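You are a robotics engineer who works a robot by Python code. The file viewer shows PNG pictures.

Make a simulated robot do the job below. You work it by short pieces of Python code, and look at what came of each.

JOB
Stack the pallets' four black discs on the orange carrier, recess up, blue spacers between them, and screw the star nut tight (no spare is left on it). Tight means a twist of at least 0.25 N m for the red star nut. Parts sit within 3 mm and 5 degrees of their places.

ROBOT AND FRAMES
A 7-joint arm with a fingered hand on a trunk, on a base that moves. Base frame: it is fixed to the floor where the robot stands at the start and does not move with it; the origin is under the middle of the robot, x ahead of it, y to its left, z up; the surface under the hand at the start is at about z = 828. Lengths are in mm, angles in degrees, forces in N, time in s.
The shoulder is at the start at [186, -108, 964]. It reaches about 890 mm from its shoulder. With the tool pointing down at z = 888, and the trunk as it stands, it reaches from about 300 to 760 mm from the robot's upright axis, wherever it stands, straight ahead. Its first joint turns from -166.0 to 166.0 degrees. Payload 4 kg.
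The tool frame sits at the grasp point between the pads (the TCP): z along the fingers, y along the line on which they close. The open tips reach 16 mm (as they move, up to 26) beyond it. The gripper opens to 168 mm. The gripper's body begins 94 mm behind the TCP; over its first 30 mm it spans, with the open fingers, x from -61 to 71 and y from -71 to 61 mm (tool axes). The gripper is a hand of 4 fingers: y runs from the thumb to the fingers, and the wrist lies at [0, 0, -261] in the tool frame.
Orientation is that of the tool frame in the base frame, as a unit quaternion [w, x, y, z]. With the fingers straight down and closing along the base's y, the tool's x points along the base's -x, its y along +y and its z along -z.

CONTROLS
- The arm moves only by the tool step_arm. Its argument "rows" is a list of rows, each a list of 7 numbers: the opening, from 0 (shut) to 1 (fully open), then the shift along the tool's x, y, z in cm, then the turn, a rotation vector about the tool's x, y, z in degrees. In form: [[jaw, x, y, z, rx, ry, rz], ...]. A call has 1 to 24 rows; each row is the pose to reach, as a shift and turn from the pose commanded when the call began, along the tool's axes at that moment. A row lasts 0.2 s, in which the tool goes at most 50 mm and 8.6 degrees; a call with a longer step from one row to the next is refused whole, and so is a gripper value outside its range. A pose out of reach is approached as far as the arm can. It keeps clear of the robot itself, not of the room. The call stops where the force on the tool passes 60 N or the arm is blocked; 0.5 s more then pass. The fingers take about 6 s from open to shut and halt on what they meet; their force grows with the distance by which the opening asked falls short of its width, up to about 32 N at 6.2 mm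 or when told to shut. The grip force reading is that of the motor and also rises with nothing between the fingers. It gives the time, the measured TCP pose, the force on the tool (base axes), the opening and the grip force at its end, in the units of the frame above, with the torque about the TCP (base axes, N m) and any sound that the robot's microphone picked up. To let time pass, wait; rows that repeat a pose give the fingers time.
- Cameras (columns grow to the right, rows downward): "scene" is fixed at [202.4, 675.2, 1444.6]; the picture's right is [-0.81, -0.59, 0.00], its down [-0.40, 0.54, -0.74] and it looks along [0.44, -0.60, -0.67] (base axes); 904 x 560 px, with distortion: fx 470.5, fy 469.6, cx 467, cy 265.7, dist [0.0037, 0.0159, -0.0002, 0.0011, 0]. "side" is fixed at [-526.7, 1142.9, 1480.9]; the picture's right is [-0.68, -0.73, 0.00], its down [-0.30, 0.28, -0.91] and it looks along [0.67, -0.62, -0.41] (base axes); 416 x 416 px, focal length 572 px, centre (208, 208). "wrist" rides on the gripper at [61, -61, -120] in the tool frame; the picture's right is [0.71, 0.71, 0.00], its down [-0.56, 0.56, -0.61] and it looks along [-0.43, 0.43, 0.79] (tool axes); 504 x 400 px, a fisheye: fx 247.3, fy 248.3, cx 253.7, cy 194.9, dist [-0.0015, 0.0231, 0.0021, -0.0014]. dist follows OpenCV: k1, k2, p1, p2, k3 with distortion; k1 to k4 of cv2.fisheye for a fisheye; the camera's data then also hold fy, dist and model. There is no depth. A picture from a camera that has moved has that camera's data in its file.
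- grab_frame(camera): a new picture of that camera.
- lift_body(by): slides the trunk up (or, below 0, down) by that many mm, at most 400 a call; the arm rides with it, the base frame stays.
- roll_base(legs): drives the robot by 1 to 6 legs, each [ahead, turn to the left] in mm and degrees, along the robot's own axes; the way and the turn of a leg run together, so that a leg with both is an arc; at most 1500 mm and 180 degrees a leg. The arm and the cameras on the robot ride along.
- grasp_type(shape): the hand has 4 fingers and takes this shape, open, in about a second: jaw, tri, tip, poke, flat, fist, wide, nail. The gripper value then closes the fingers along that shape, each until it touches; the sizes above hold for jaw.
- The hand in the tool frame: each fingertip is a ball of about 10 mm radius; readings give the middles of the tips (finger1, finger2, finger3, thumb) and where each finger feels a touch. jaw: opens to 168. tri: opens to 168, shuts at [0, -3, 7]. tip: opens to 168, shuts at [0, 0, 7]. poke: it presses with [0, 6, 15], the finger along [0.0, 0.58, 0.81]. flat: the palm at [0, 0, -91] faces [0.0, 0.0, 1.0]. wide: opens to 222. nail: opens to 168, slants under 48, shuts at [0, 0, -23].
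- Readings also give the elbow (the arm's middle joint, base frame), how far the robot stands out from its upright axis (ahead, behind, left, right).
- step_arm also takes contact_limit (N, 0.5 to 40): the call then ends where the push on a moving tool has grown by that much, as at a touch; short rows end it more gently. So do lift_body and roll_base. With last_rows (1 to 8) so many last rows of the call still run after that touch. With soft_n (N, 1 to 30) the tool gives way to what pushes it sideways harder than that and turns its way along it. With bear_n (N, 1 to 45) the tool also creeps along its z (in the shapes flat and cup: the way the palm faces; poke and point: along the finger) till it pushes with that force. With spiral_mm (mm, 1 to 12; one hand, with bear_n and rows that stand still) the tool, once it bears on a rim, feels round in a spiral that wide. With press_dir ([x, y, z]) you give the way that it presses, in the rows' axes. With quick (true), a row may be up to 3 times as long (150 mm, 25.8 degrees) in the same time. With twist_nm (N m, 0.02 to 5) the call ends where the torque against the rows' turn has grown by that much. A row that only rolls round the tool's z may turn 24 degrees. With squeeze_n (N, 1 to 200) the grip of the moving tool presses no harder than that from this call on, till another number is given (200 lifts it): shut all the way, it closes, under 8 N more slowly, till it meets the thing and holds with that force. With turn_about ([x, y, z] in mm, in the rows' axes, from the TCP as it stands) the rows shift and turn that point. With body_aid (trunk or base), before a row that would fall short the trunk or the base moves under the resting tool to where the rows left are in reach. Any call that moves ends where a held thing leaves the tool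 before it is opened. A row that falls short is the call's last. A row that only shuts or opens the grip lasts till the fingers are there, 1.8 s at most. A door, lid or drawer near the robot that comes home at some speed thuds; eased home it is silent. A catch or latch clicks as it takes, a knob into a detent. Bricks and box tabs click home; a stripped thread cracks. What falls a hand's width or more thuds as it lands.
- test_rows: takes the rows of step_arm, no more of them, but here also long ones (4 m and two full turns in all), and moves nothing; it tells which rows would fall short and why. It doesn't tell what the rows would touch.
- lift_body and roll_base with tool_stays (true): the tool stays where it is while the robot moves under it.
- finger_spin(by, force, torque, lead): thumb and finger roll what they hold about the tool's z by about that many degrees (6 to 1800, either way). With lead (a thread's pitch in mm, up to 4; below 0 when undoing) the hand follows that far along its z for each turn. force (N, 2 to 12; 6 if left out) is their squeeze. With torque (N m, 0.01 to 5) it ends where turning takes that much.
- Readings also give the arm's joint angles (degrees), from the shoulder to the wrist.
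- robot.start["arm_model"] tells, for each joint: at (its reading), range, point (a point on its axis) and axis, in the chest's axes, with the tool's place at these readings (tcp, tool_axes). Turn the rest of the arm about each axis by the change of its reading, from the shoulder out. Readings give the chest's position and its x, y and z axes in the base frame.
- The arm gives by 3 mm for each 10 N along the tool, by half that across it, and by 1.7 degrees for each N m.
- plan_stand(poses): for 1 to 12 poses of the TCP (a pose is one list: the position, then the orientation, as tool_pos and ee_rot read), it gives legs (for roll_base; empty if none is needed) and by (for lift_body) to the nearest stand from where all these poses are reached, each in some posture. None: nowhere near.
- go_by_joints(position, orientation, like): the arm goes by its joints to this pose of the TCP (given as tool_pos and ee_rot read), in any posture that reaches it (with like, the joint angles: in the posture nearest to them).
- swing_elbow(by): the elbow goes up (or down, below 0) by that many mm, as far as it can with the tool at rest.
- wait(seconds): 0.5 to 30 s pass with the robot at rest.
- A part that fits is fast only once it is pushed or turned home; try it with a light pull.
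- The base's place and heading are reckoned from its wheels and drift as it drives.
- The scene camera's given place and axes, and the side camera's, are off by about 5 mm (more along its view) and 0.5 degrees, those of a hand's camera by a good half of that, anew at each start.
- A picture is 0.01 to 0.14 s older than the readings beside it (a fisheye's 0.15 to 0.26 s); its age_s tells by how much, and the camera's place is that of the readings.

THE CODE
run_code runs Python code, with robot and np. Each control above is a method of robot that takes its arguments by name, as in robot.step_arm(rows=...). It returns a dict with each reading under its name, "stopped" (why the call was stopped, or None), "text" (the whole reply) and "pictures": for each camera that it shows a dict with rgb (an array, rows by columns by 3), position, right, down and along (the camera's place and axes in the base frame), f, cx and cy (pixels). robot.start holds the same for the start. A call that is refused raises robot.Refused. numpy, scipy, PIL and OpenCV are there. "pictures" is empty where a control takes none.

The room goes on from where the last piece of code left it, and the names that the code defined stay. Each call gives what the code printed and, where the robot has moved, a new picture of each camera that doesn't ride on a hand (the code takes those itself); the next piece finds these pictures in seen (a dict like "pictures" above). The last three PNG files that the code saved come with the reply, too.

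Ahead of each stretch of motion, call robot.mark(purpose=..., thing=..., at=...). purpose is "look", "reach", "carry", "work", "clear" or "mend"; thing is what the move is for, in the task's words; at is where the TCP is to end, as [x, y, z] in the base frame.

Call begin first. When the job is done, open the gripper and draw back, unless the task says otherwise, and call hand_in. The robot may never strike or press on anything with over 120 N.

Request:
begin()

```text
The code runs in /workdir/runs/start0.
t: 0.0
tool_pos: [470.1, -181.4, 1095.5]
ee_rot: [-0.001, 0.0, 1.0, 0.0]
force: [-0.4, -0.3, -0.5]
moment: [0.01, 0.0, 0.03]
finger_gap: 167.7
grasp_force: 0.0
shape: jaw
fingertips: [[93.5, 0.2, 7.0], [0.7, 92.7, 6.7], [-93.6, -0.6, 7.1], [-0.2, -93.0, 7.1]]
joint angles: [40.5, -26.1, -6.0, 93.9, 0.1, 92.1, -104.5]
elbow: [195.1, -108.1, 1310.2]
trunk travel left (down, up): [-528.0, 62.0]
robot x, y, heading: [0.0, 2.0, -0.0]
stands out: [575.0, 255.0, 267.0, 286.0]
chest position: [-0.6, 0.4, 1043.8]
chest axes: [[1.0, 0.0, 0.0], [0.0, 1.0, 0.0], [0.0, 0.0, 1.0]]
at 0 s; pictures: scene, side
```

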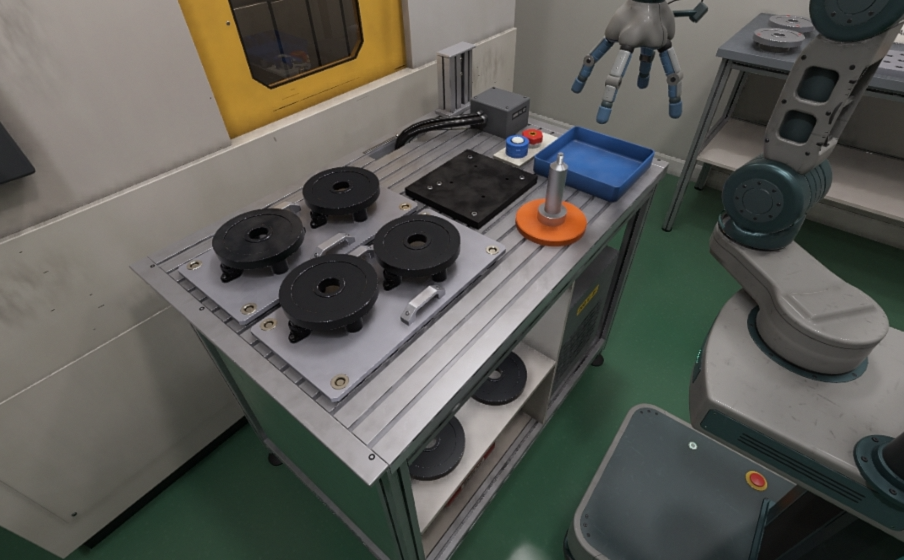

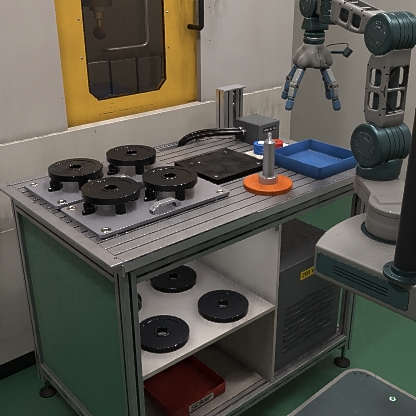

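```python
import numpy as np, cv2, json
from PIL import Image
print(robot.start.keys())
for k,v in robot.start.items():
    if k not in('pictures','text'): print(k, v)
P=robot.start['pictures']
for k,v in P.items():
    print(k,{a:(b if a!='rgb' else b.shape) for a,b in v.items()})
r=robot.grab_frame(camera='wrist')
W0=r['pictures']['wrist']
print({a:(b if a!='rgb' else b.shape) for a,b in W0.items()})
def save(img,name,box=None,s=1):
    if box is not None:
        img=img[box[1]:box[3],box[0]:box[2]]
    img=cv2.resize(img,None,fx=s,fy=s,interpolation=cv2.INTER_CUBIC)
    Image.fromarray(img).save(name)
save(W0['rgb'],'w.png',s=2)
save(P['scene']['rgb'],'a.png',(470,100,680,260),6)
save(P['scene']['rgb'],'b.png',(170,140,520,410),4)
```

```text
dict_keys(['stopped', 'text', 't', 'tool_pos', 'ee_rot', 'force', 'moment', 'finger_gap', 'grasp_force', 'shape', 'fingertips', 'joint angles', 'elbow', 'trunk travel left (down, up)', 'robot x, y, heading', 'stands out', 'chest position', 'chest axes', 'pictures', 'arm_model'])
stopped None
t 0.0
tool_pos [470.1, -181.4, 1095.5]
ee_rot [-0.001, 0.0, 1.0, 0.0]
force [-0.4, -0.3, -0.5]
moment [0.01, 0.0, 0.03]
finger_gap 167.7
grasp_force 0.0
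shape jaw
fingertips [[93.5, 0.2, 7.0], [0.7, 92.7, 6.7], [-93.6, -0.6, 7.1], [-0.2, -93.0, 7.1]]
joint angles [40.5, -26.1, -6.0, 93.9, 0.1, 92.1, -104.5]
elbow [195.1, -108.1, 1310.2]
trunk travel left (down, up) [-528.0, 62.0]
robot x, y, heading [0.0, 2.0, -0.0]
stands out [575.0, 255.0, 267.0, 286.0]
chest position [-0.6, 0.4, 1043.8]
chest axes [[1.0, 0.0, 0.0], [0.0, 1.0, 0.0], [0.0, 0.0, 1.0]]
arm_model {'at': [40.53, -26.09, -6.0, 93.88, 0.09, 92.12, -104.54], 'range': [[-164.0, 164.0], [-135.0, 135.0], [-84.0, 118.0], [2.0, 147.0], [-84.0, 84.0], [-115.0, 115.0], [-172.0, 172.0]], 'point': [[60.0, 0.0, -159.7], [186.1, -107.9, -79.7], [186.1, -107.9, 0.1], [194.2, -109.9, 264.7], [397.6, -162.3, 308.4], [470.1, -181.1, 311.2], [470.1, -181.1, 241.2]], 'axis': [[0.0, 0.0, -1.0], [0.0, 0.0, -1.0], [0.2494, 0.9684, 0.0], [0.2494, 0.9684, 0.0], [0.0359, -0.0093, -0.9993], [0.2509, 0.968, 0.0], [0.0, 0.0, -1.0]], 'slides': [False, False, False, False, False, False, False], 'tcp': [470.1, -181.1, 50.4], 'tool_axes': [[-1.0, -0.0001, 0.0], [-0.0001, 1.0, 0.0], [0.0, 0.0, -1.0]]}
scene {'position': array([ 202.4,  675.2, 1444.6]), 'right': array([-0.8056, -0.5924,  0.    ]), 'down': array([-0.3977,  0.5408, -0.7412]), 'along': array([ 0.4391, -0.5971, -0.6713]), 'f': 470.5, 'cx': 467.0, 'cy': 265.7, 'fy': 469.6, 'dist': array([ 0.0037,  0.0159, -0.0002,  0.0011,  0.    ]), 'model': 'radial', 'age_s': 0.053, 'rgb': (560, 904, 3)}
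wrist {'position': array([ 409.1, -244.3, 1213.2]), 'right': array([-7.078e-01,  7.064e-01, -2.000e-04]), 'down': array([0.5573, 0.5586, 0.6143]), 'along': array([ 0.4342,  0.4346, -0.789 ]), 'f': 247.3, 'cx': 253.7, 'cy': 194.9, 'fy': 248.3, 'dist': array([-0.0015,  0.0231,  0.0021, -0.0014]), 'model': 'fisheye', 'age_s': 0.223, 'rgb': (400, 504, 3)}
side {'position': array([-526.7, 1142.9, 1480.9]), 'right': array([-0.6784, -0.7347,  0.    ]), 'down': array([-0.3   ,  0.277 , -0.9128]), 'along': array([ 0.6707, -0.6193, -0.4083]), 'f': 571.5, 'cx': 208.0, 'cy': 208.0, 'age_s': 0.086, 'rgb': (416, 416, 3)}
{'position': array([ 409.1, -244.3, 1213.2]), 'right': array([-7.078e-01,  7.064e-01, -2.000e-04]), 'down': array([0.5573, 0.5586, 0.6143]), 'along': array([ 0.4342,  0.4346, -0.789 ]), 'f': 247.3, 'cx': 253.7, 'cy': 194.9, 'fy': 248.3, 'dist': array([-0.0015,  0.0231,  0.0021, -0.0014]), 'model': 'fisheye', 'age_s': 0.223, 'rgb': (400, 504, 3)}
at 0 s; pictures: w.png, a.png, b.png
```

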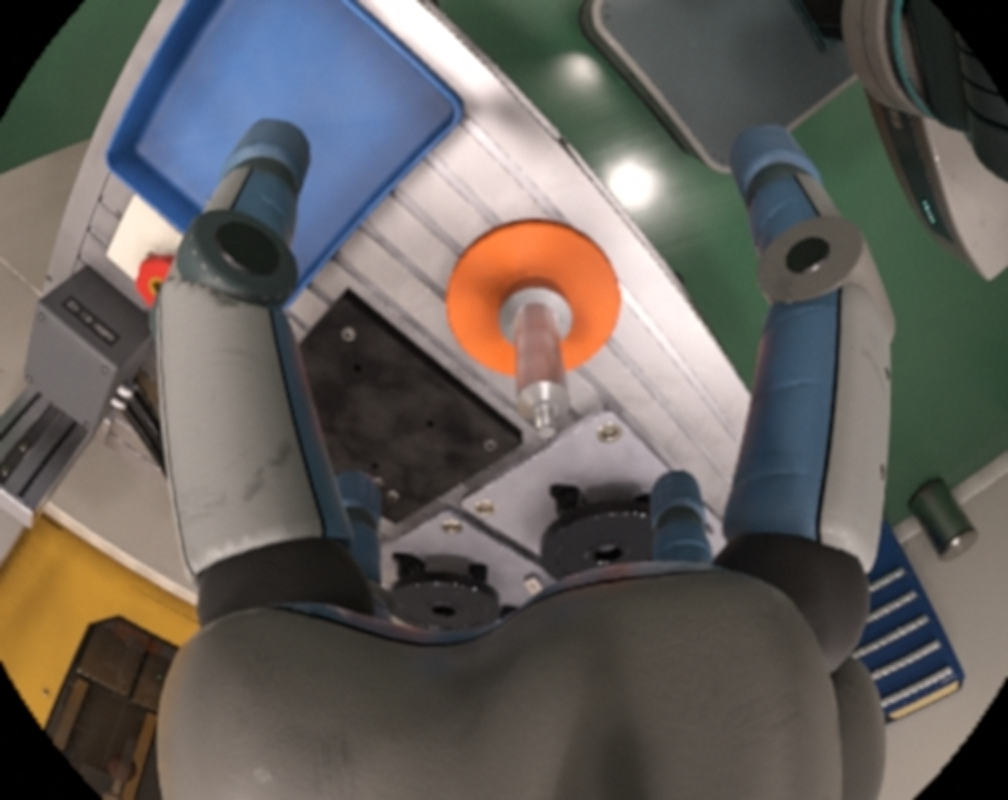

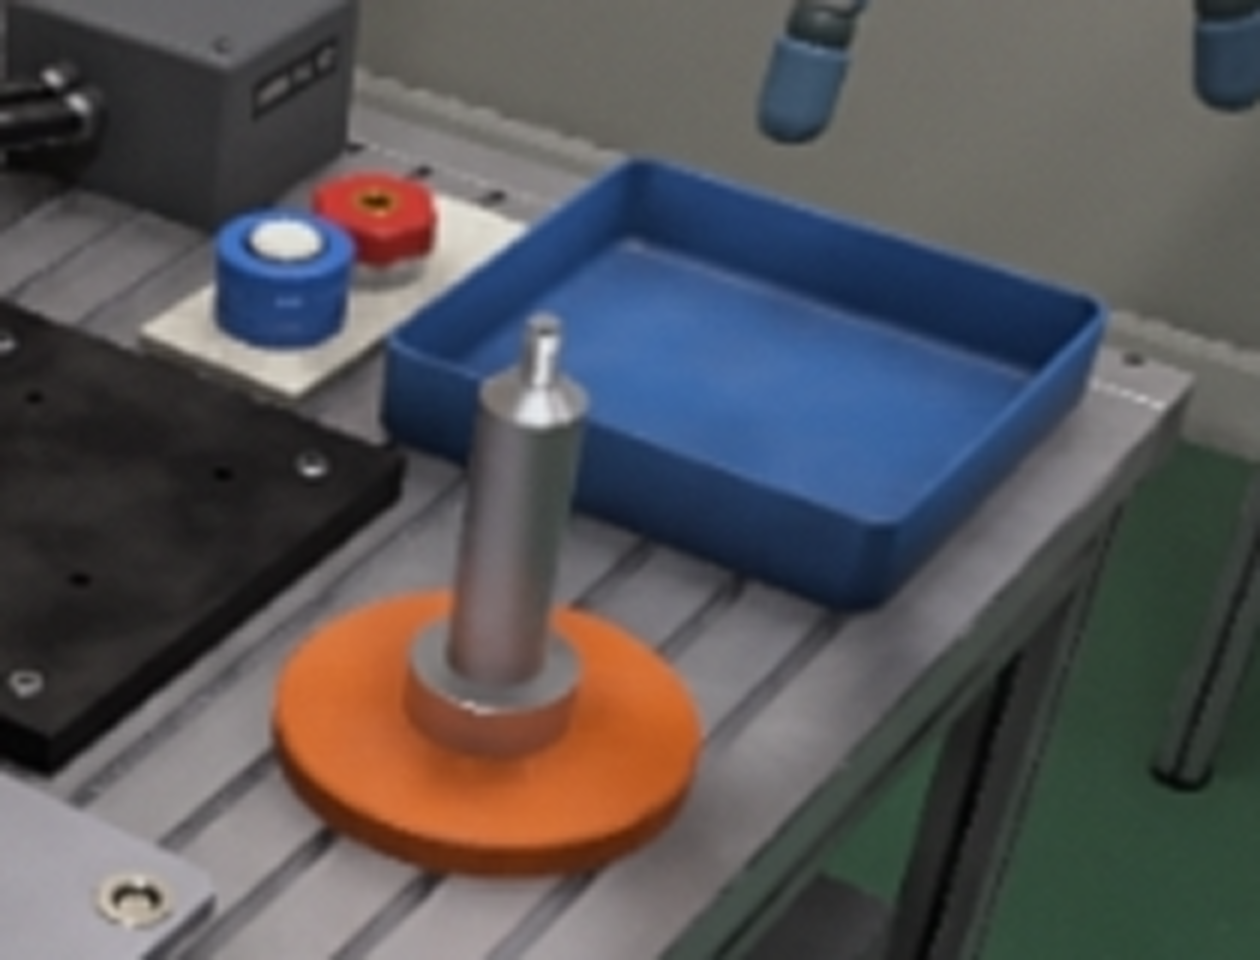

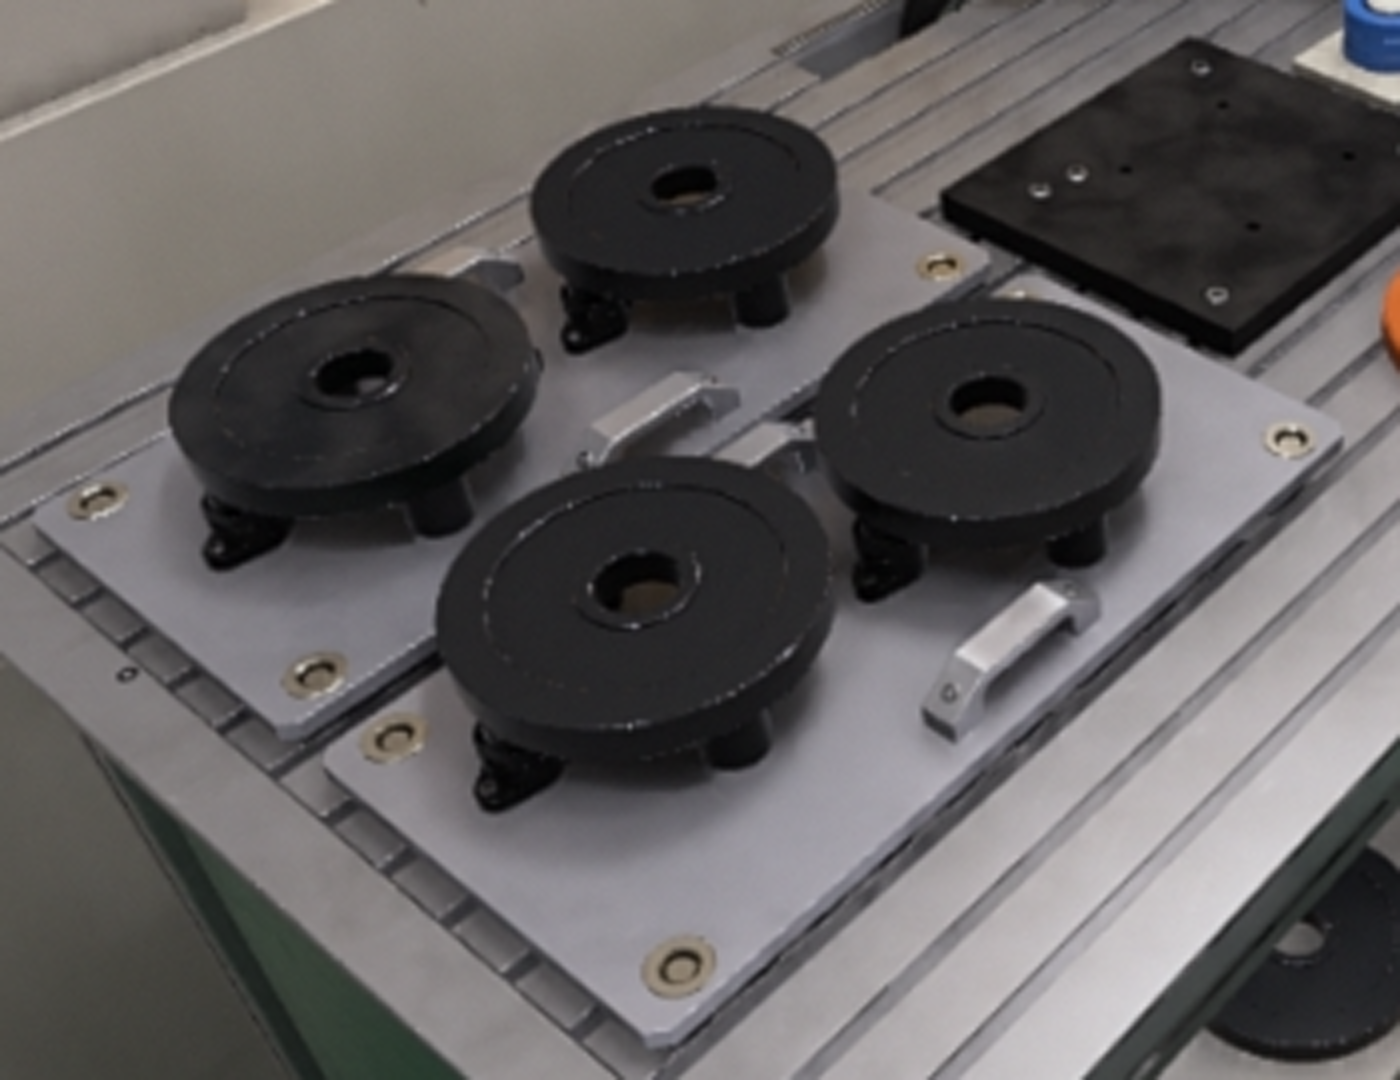

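```python
from scipy.spatial.transform import Rotation as Rot
from scipy.optimize import least_squares
def camR(c): return np.array([c['right'],c['down'],c['along']],float)
def proj(c,X):
    X=np.atleast_2d(np.array(X,float))
    q=(X-c['position'])@camR(c).T
    fx=c['f'];fy=c.get('fy',fx);m=c.get('model')
    if m=='fisheye':
        r=np.hypot(q[:,0],q[:,1]);th=np.arctan2(r,q[:,2]);k=c['dist']
        td=th*(1+k[0]*th**2+k[1]*th**4+k[2]*th**6+k[3]*th**8)
        x=td*q[:,0]/np.maximum(r,1e-9);y=td*q[:,1]/np.maximum(r,1e-9)
    else:
        x=q[:,0]/q[:,2];y=q[:,1]/q[:,2]
        if m=='radial':
            k1,k2,p1,p2,k3=c['dist'];r2=x*x+y*y;s=1+k1*r2+k2*r2**2+k3*r2**3
            x,y=x*s+2*p1*x*y+p2*(r2+2*x*x),y*s+p1*(r2+2*y*y)+2*p2*x*y
    return np.stack([fx*x+c['cx'],fy*y+c['cy']],1)
def ray(c,uv):
    fx=c['f'];fy=c.get('fy',fx);m=c.get('model')
    x=(uv[0]-c['cx'])/fx;y=(uv[1]-c['cy'])/fy
    if m=='fisheye':
        td=np.hypot(x,y);k=c['dist'];th=td
        for i in range(30): th=td/(1+k[0]*th**2+k[1]*th**4+k[2]*th**6+k[3]*th**8)
        d=np.array([np.sin(th)*x/max(td,1e-9),np.sin(th)*y/max(td,1e-9),np.cos(th)])
    else:
        if m=='radial':
            p=cv2.undistortPoints(np.array([[[x,y]]],float),np.eye(3),np.array(c['dist']))[0,0];x,y=p
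        d=np.array([x,y,1.])
    d=d@camR(c);return d/np.linalg.norm(d)
def onz(c,uv,z):
    d=ray(c,uv);return c['position']+d*(z-c['position'][2])/d[2]
def tri(obs):
    A=np.zeros((3,3));b=np.zeros(3)
    for c,uv in obs:
        d=ray(c,uv);M=np.eye(3)-np.outer(d,d);A+=M;b+=M@c['position']
    X=np.linalg.solve(A,b)
    return X,[np.round(proj(c,X)[0]-uv,1) for c,uv in obs]
def gam(img,g=0.5): return (255*(img/255.)**g).astype(np.uint8)
S0=P['scene'];D0=P['side']
fr=[robot.grab_frame(camera='scene')['pictures']['scene']['rgb'].astype(float) for i in range(6)]
print(np.std(fr,0).mean())
S0a=dict(S0);S0a['rgb']=np.mean(fr,0).round().astype(np.uint8)
fr=[robot.grab_frame(camera='side')['pictures']['side']['rgb'].astype(float) for i in range(6)]
print(np.std(fr,0).mean())
D0a=dict(D0);D0a['rgb']=np.mean(fr,0).round().astype(np.uint8)
save(gam(S0a['rgb']),'b.png',(200,150,480,360),5)
save(gam(D0a['rgb'],0.6),'a.png',(20,130,230,240),7)
save(D0a['rgb'],'w.png',(220,110,340,210),10)
```

```text
0.6627384851583082
0.6621019800680216
at 0 s; pictures: b.png, a.png, w.png
```

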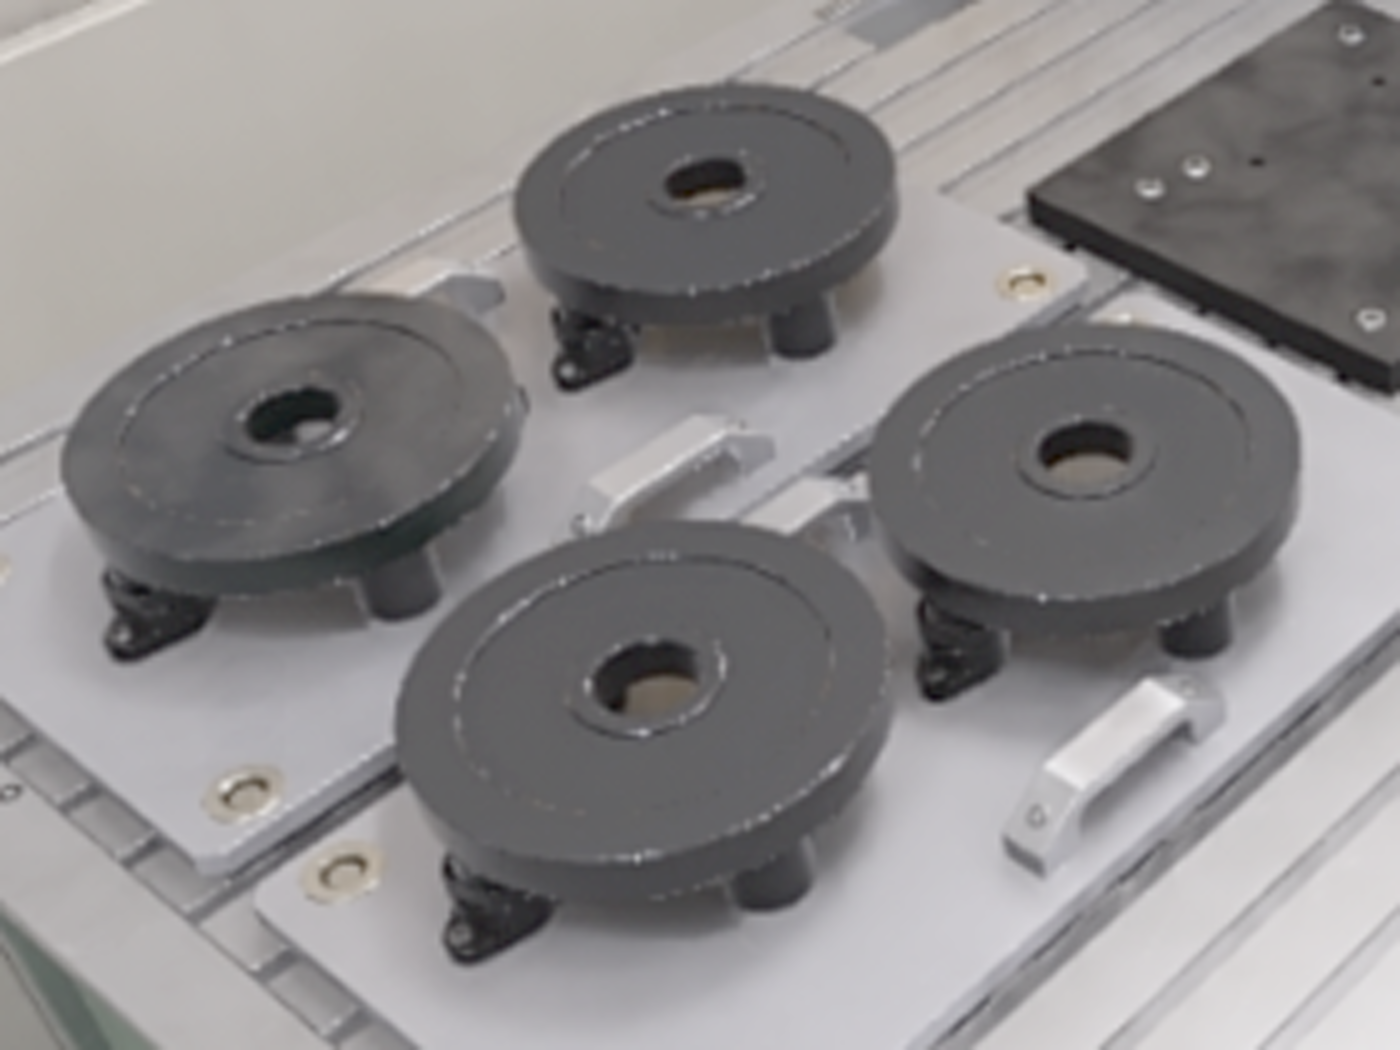

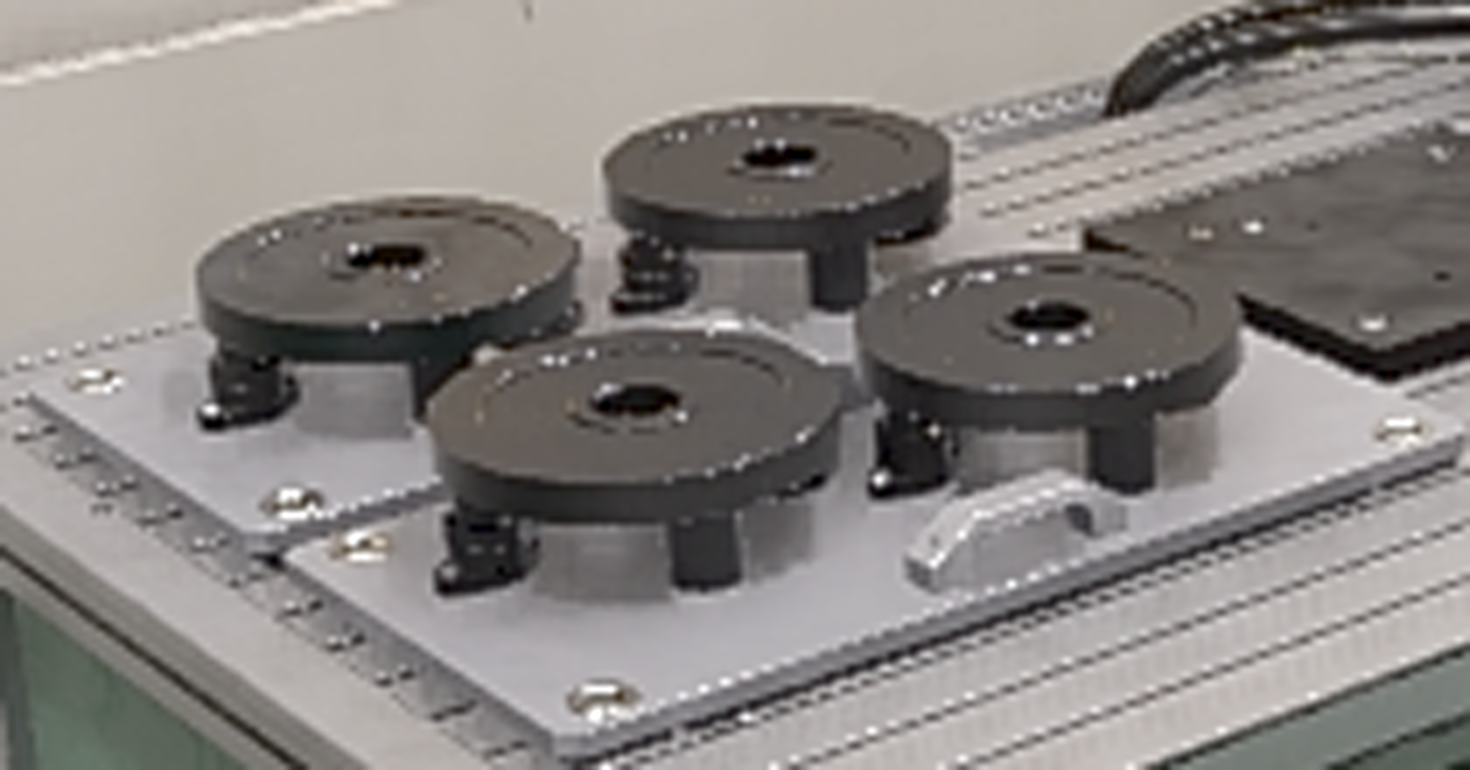

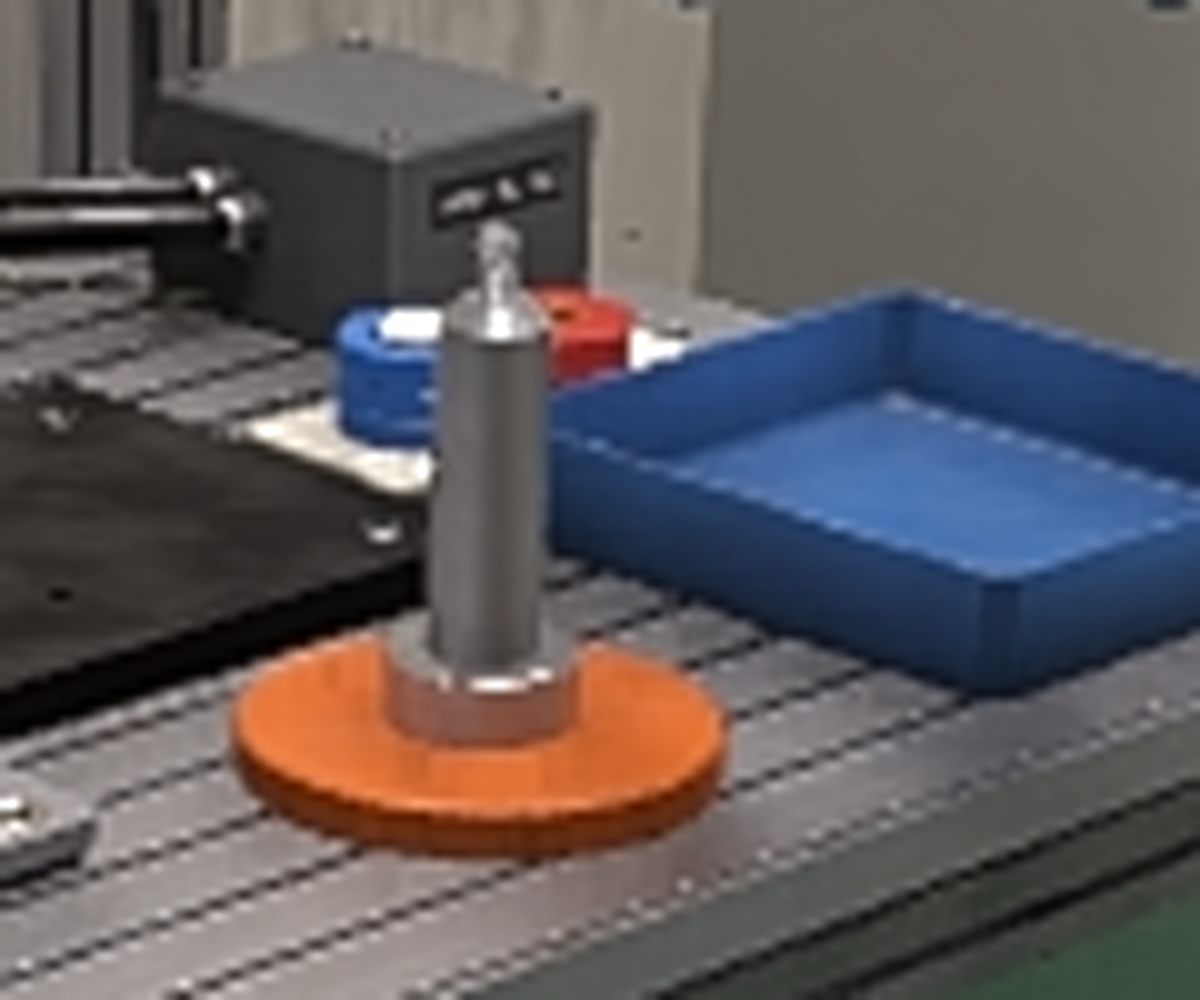

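```python
def px(u,v,box,s): return np.array([box[0]+(u+0.5)/s-0.5,box[1]+(v+0.5)/s-0.5])
sA=lambda u,v:px(u,v,(470,100),6)
sB=lambda u,v:px(u,v,(200,150),5)
sB4=lambda u,v:px(u,v,(170,140),4)
dA=lambda u,v:px(u,v,(20,130),7)
dW=lambda u,v:px(u,v,(220,110),10)
w2=lambda u,v:px(u,v,(0,0),2)
print('stud top',tri([(S0,sA(543,322)),(D0,dW(499,230))]))
print('stud top',tri([(S0,sA(543,322)),(D0,dW(499,230)),(W0,w2(546,427))]))
print('bush',tri([(S0,sB4(1290,438)),(D0,dA(1400,428)),(W0,w2(609,432))]))
print('bush2',tri([(S0,sB4(940,266)),(W0,w2(452,525))]))
print('bush3',tri([(S0,sB4(679,966)),(D0,dA(601,697))]))
print('bush4',tri([(S0,sB4(393,739)),(D0,dA(359,546))]))
print('bush5',tri([(S0,sB4(316,675)),(D0,dA(292,501))]))
print('bush6',tri([(S0,sB4(97,500)),(D0,dA(94,380))]))
print('screw',tri([(S0,sB4(1216,294)),(D0,dA(1374,322)),(W0,w2(490,445))]))
print('screw2',tri([(S0,sA(312,463)),(D0,dW(381,528)),(W0,w2(348,333))]))
print('d1',tri([(S0,sB(1087,450)),(D0,dA(1049,318))]))
print('d2',tri([(S0,sB(648,680)),(D0,dA(637,402))]))
print('d3',tri([(S0,sB(706,181)),(D0,dA(779,156))]))
print('d4',tri([(S0,sB(294,416)),(D0,dA(389,257))]))
print('peg',tri([(S0,sA(286,238)),(D0,dW(415,320))]))
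print('nut',tri([(S0,sA(376,202)),(D0,dW(563,313)),(W0,w2(160,286))]))
fr=[robot.grab_frame(camera='wrist')['pictures']['wrist']['rgb'].astype(float) for i in range(4)]
W0a=dict(W0);W0a['rgb']=np.mean(fr,0).round().astype(np.uint8)
save(W0a['rgb'],'w.png',(160,100,360,320),6)
save(S0a['rgb'],'a.png',(490,120,560,170),18)
save(gam(S0a['rgb']),'b.png',(400,340,540,490),8)
```

```text
stud top (array([541.46458847, -88.07531859, 998.22544485]), [array([ 0.2, -0.2]), array([-0.1,  0.1])])
stud top (array([537.82407928, -86.71804052, 997.42002766]), [array([1.5, 1. ]), array([0.5, 0.8]), array([-2.1,  4.5])])
bush (array([580.85218148,  73.04927491, 845.24582171]), [array([1.2, 0.4]), array([0.3, 0.7]), array([-0.9,  2. ])])
bush2 (array([820.14866814,  64.42321538, 841.11080035]), [array([1. , 1.5]), array([-0.8,  1.4])])
bush3 (array([592.3959679 , 461.70437407, 848.46019   ]), [array([ 1.3, -0.3]), array([-0.8, -0. ])])
bush4 (array([771.64688493, 455.42096006, 847.31501053]), [array([ 1.6, -0.2]), array([-0.9, -0.2])])
bush5 (array([827.84706042, 452.81211171, 847.8889178 ]), [array([ 1.7, -0.1]), array([-0.9, -0.2])])
bush6 (array([1011.99505648,  444.9386855 ,  844.43315893]), [array([1.9, 0.2]), array([-1. , -0.4])])
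screw (array([679.20923917,  -2.70459354, 845.9565718 ]), [array([1.5, 0.6]), array([-0.3,  0.4]), array([-0.9,  1.5])])
screw2 (array([ 672.13790155, -188.03811444,  846.7412421 ]), [array([1.2, 0.9]), array([0.2, 0.4]), array([-1.3,  2.4])])
d1 (array([676.65675159, 184.07435384, 897.72215399]), [array([ 0.7, -0.3]), array([-0.4,  0.1])])
d2 (array([711.61436636, 362.61091853, 899.58358694]), [array([ 1.4, -0.3]), array([-0.9, -0. ])])
d3 (array([930.59629238, 138.2991846 , 894.70130993]), [array([ 1.1, -0.3]), array([-0.7,  0.1])])
d4 (array([927.13016324, 344.72934243, 898.02225976]), [array([ 1.7, -0. ]), array([-1. , -0.2])])
peg (array([ 754.79853709, -292.18979566,  878.23425137]), [array([ 0., -0.]), array([-0.,  0.])])
nut (array([ 745.38802712, -360.03665335,  867.0210652 ]), [array([1.4, 1.1]), array([-0.1,  0.4]), array([-1.6,  2.6])])
at 0 s; pictures: w.png, a.png, b.png
```

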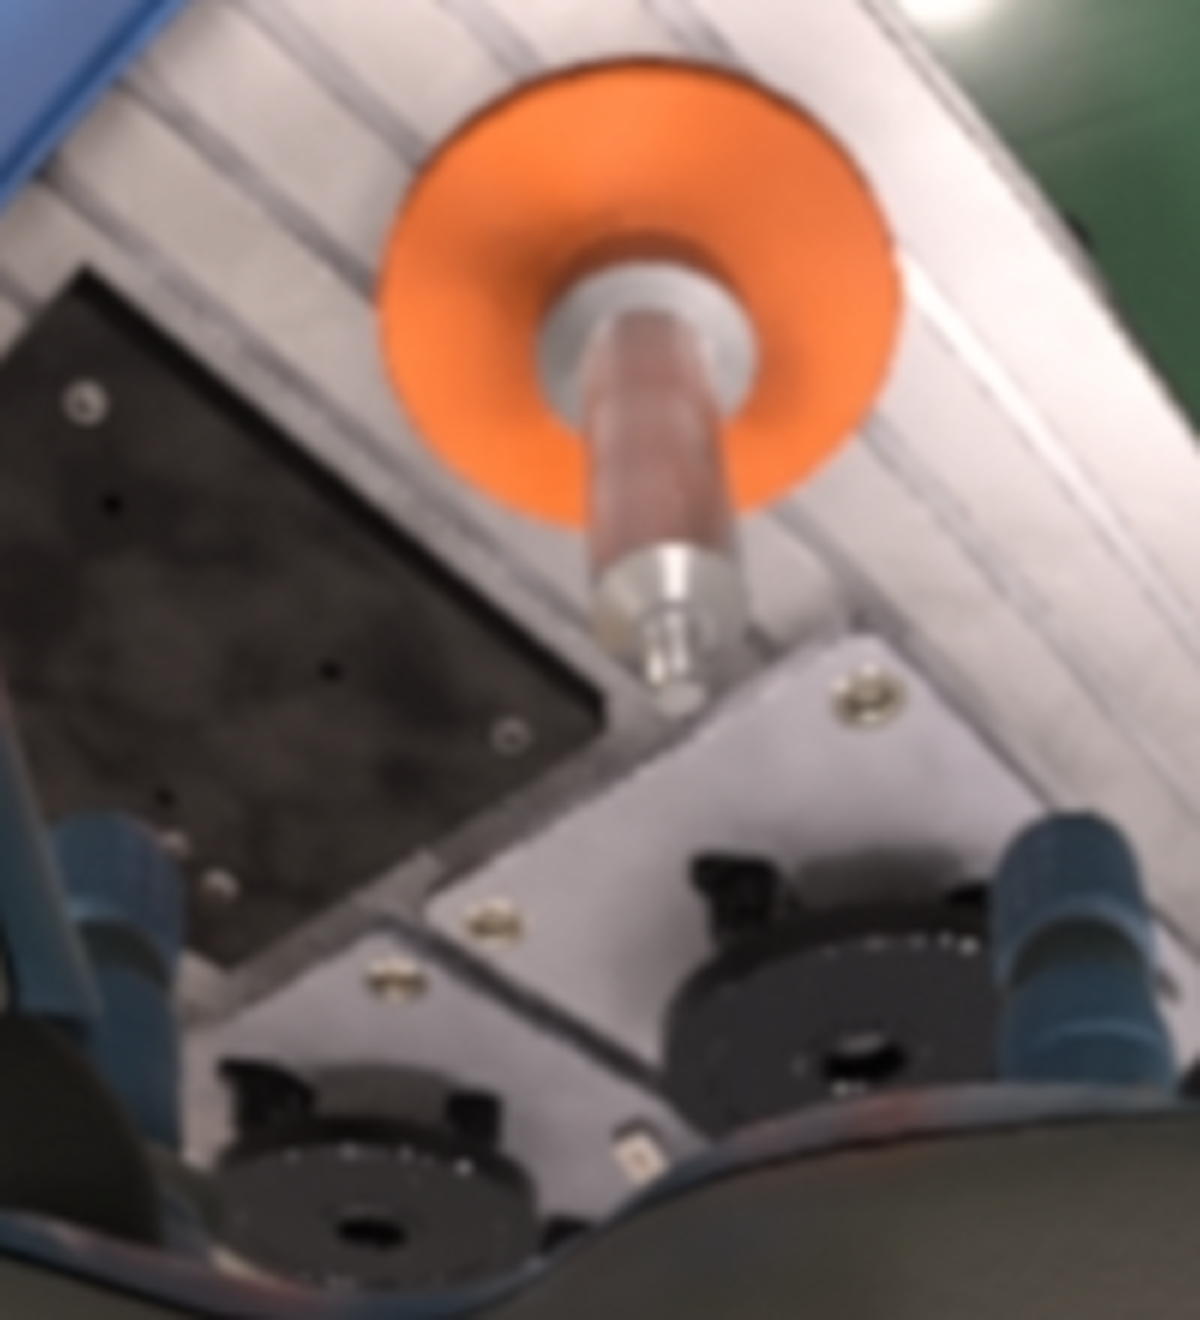

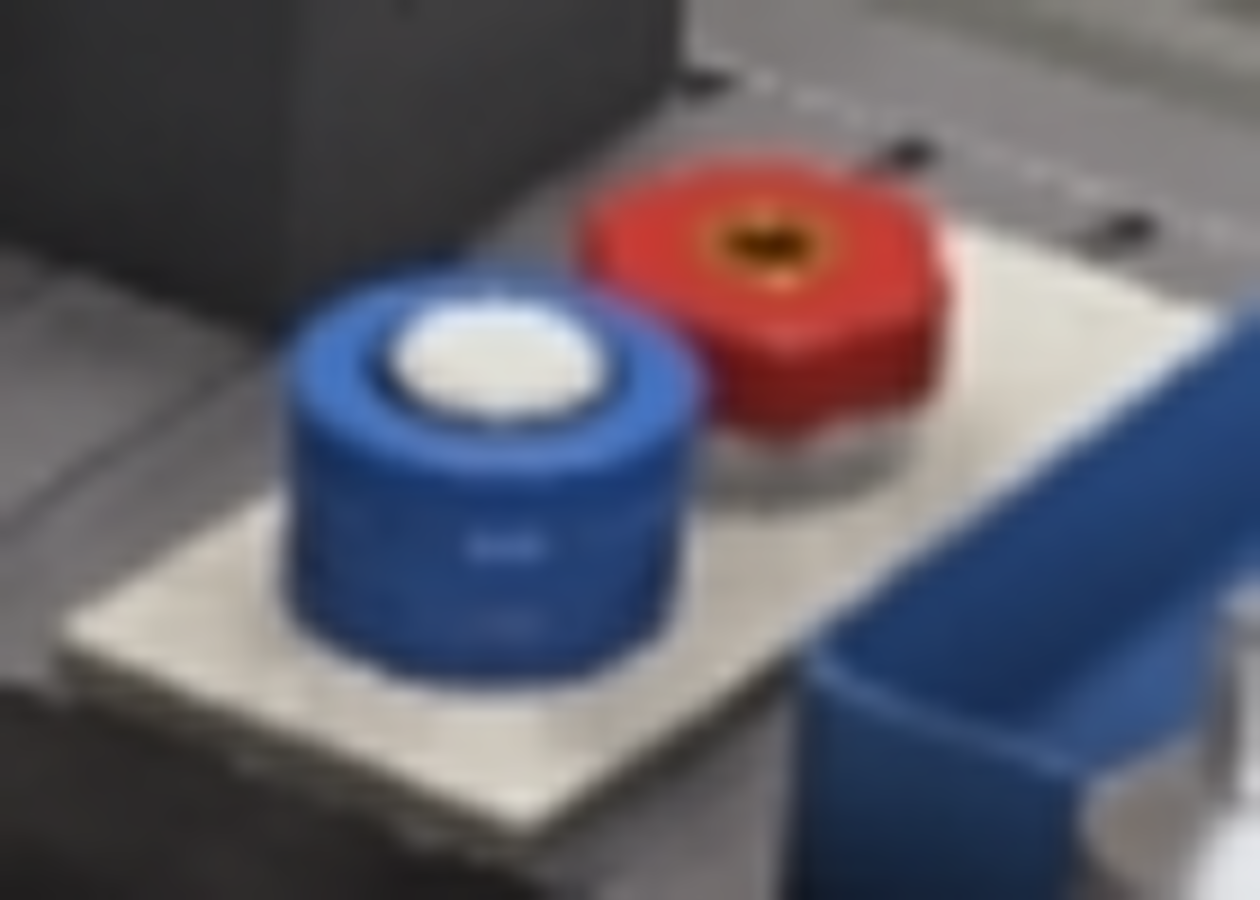

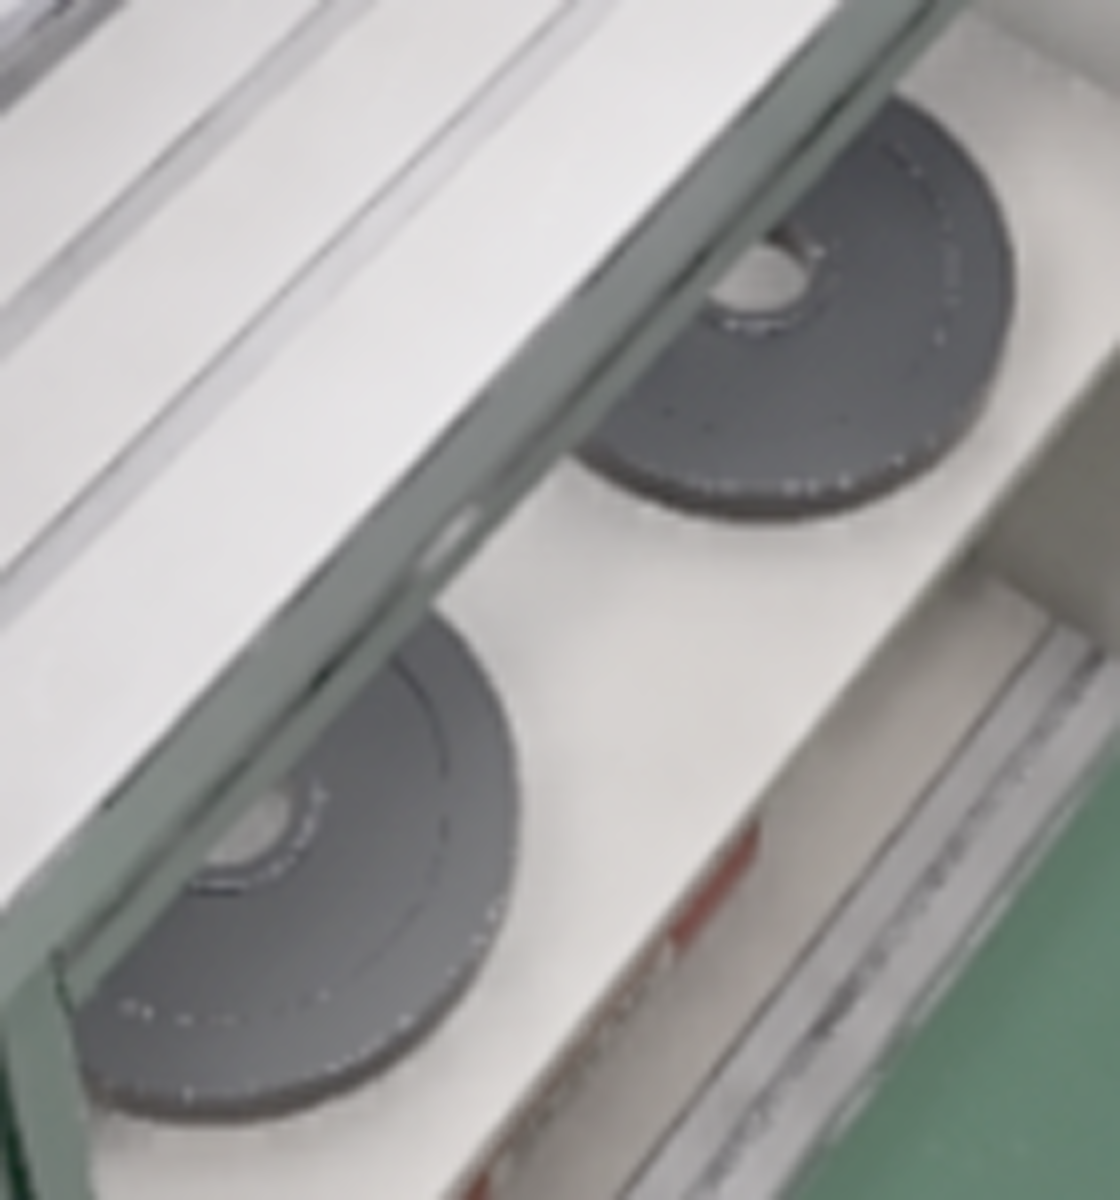

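```python
def Rq(q): return Rot.from_quat([q[1],q[2],q[3],q[0]]).as_matrix()
def qR(R):
    q=Rot.from_matrix(R).as_quat();return [float(q[3]),float(q[0]),float(q[1]),float(q[2])]
def circ(c,r,z=None,n=72):
    a=np.linspace(0,2*np.pi,n,endpoint=False)
    z=c[2] if z is None else z
    return np.stack([c[0]+r*np.cos(a),c[1]+r*np.sin(a),np.full(n,z)],1)
def over(c,name,box,s,curves=(),pts=(),g=1.0):
    img=gam(c['rgb'],g)[box[1]:box[3],box[0]:box[2]]
    img=np.ascontiguousarray(cv2.resize(img,None,fx=s,fy=s,interpolation=cv2.INTER_CUBIC))
    f=lambda uv:((uv-np.array(box[:2])+0.5)*s-0.5)
    for X in curves:
        for p in f(proj(c,X)): cv2.circle(img,(int(round(p[0])),int(round(p[1]))),1,(0,255,0),-1)
    for X in pts:
        p=f(proj(c,X))[0];cv2.drawMarker(img,(int(round(p[0])),int(round(p[1]))),(255,255,0),cv2.MARKER_CROSS,12,1)
    Image.fromarray(img).save(name)
T0=np.array(robot.start['tool_pos']);R0=Rq(robot.start['ee_rot'])
tips0=[T0+R0@np.array(t) for t in robot.start['fingertips']]
over(S0a,'a.png',(560,0,720,135),8,pts=tips0+[T0+R0@np.array([0,0,-91])],g=0.7)
over(D0a,'b.png',(275,20,360,120),11,pts=tips0+[T0+R0@np.array([0,0,-91])],g=0.7)
over(W0a,'w.png',(0,0,504,400),3,pts=tips0,g=0.7)
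```

```text
at 0 s; pictures: a.png, b.png, w.png
```

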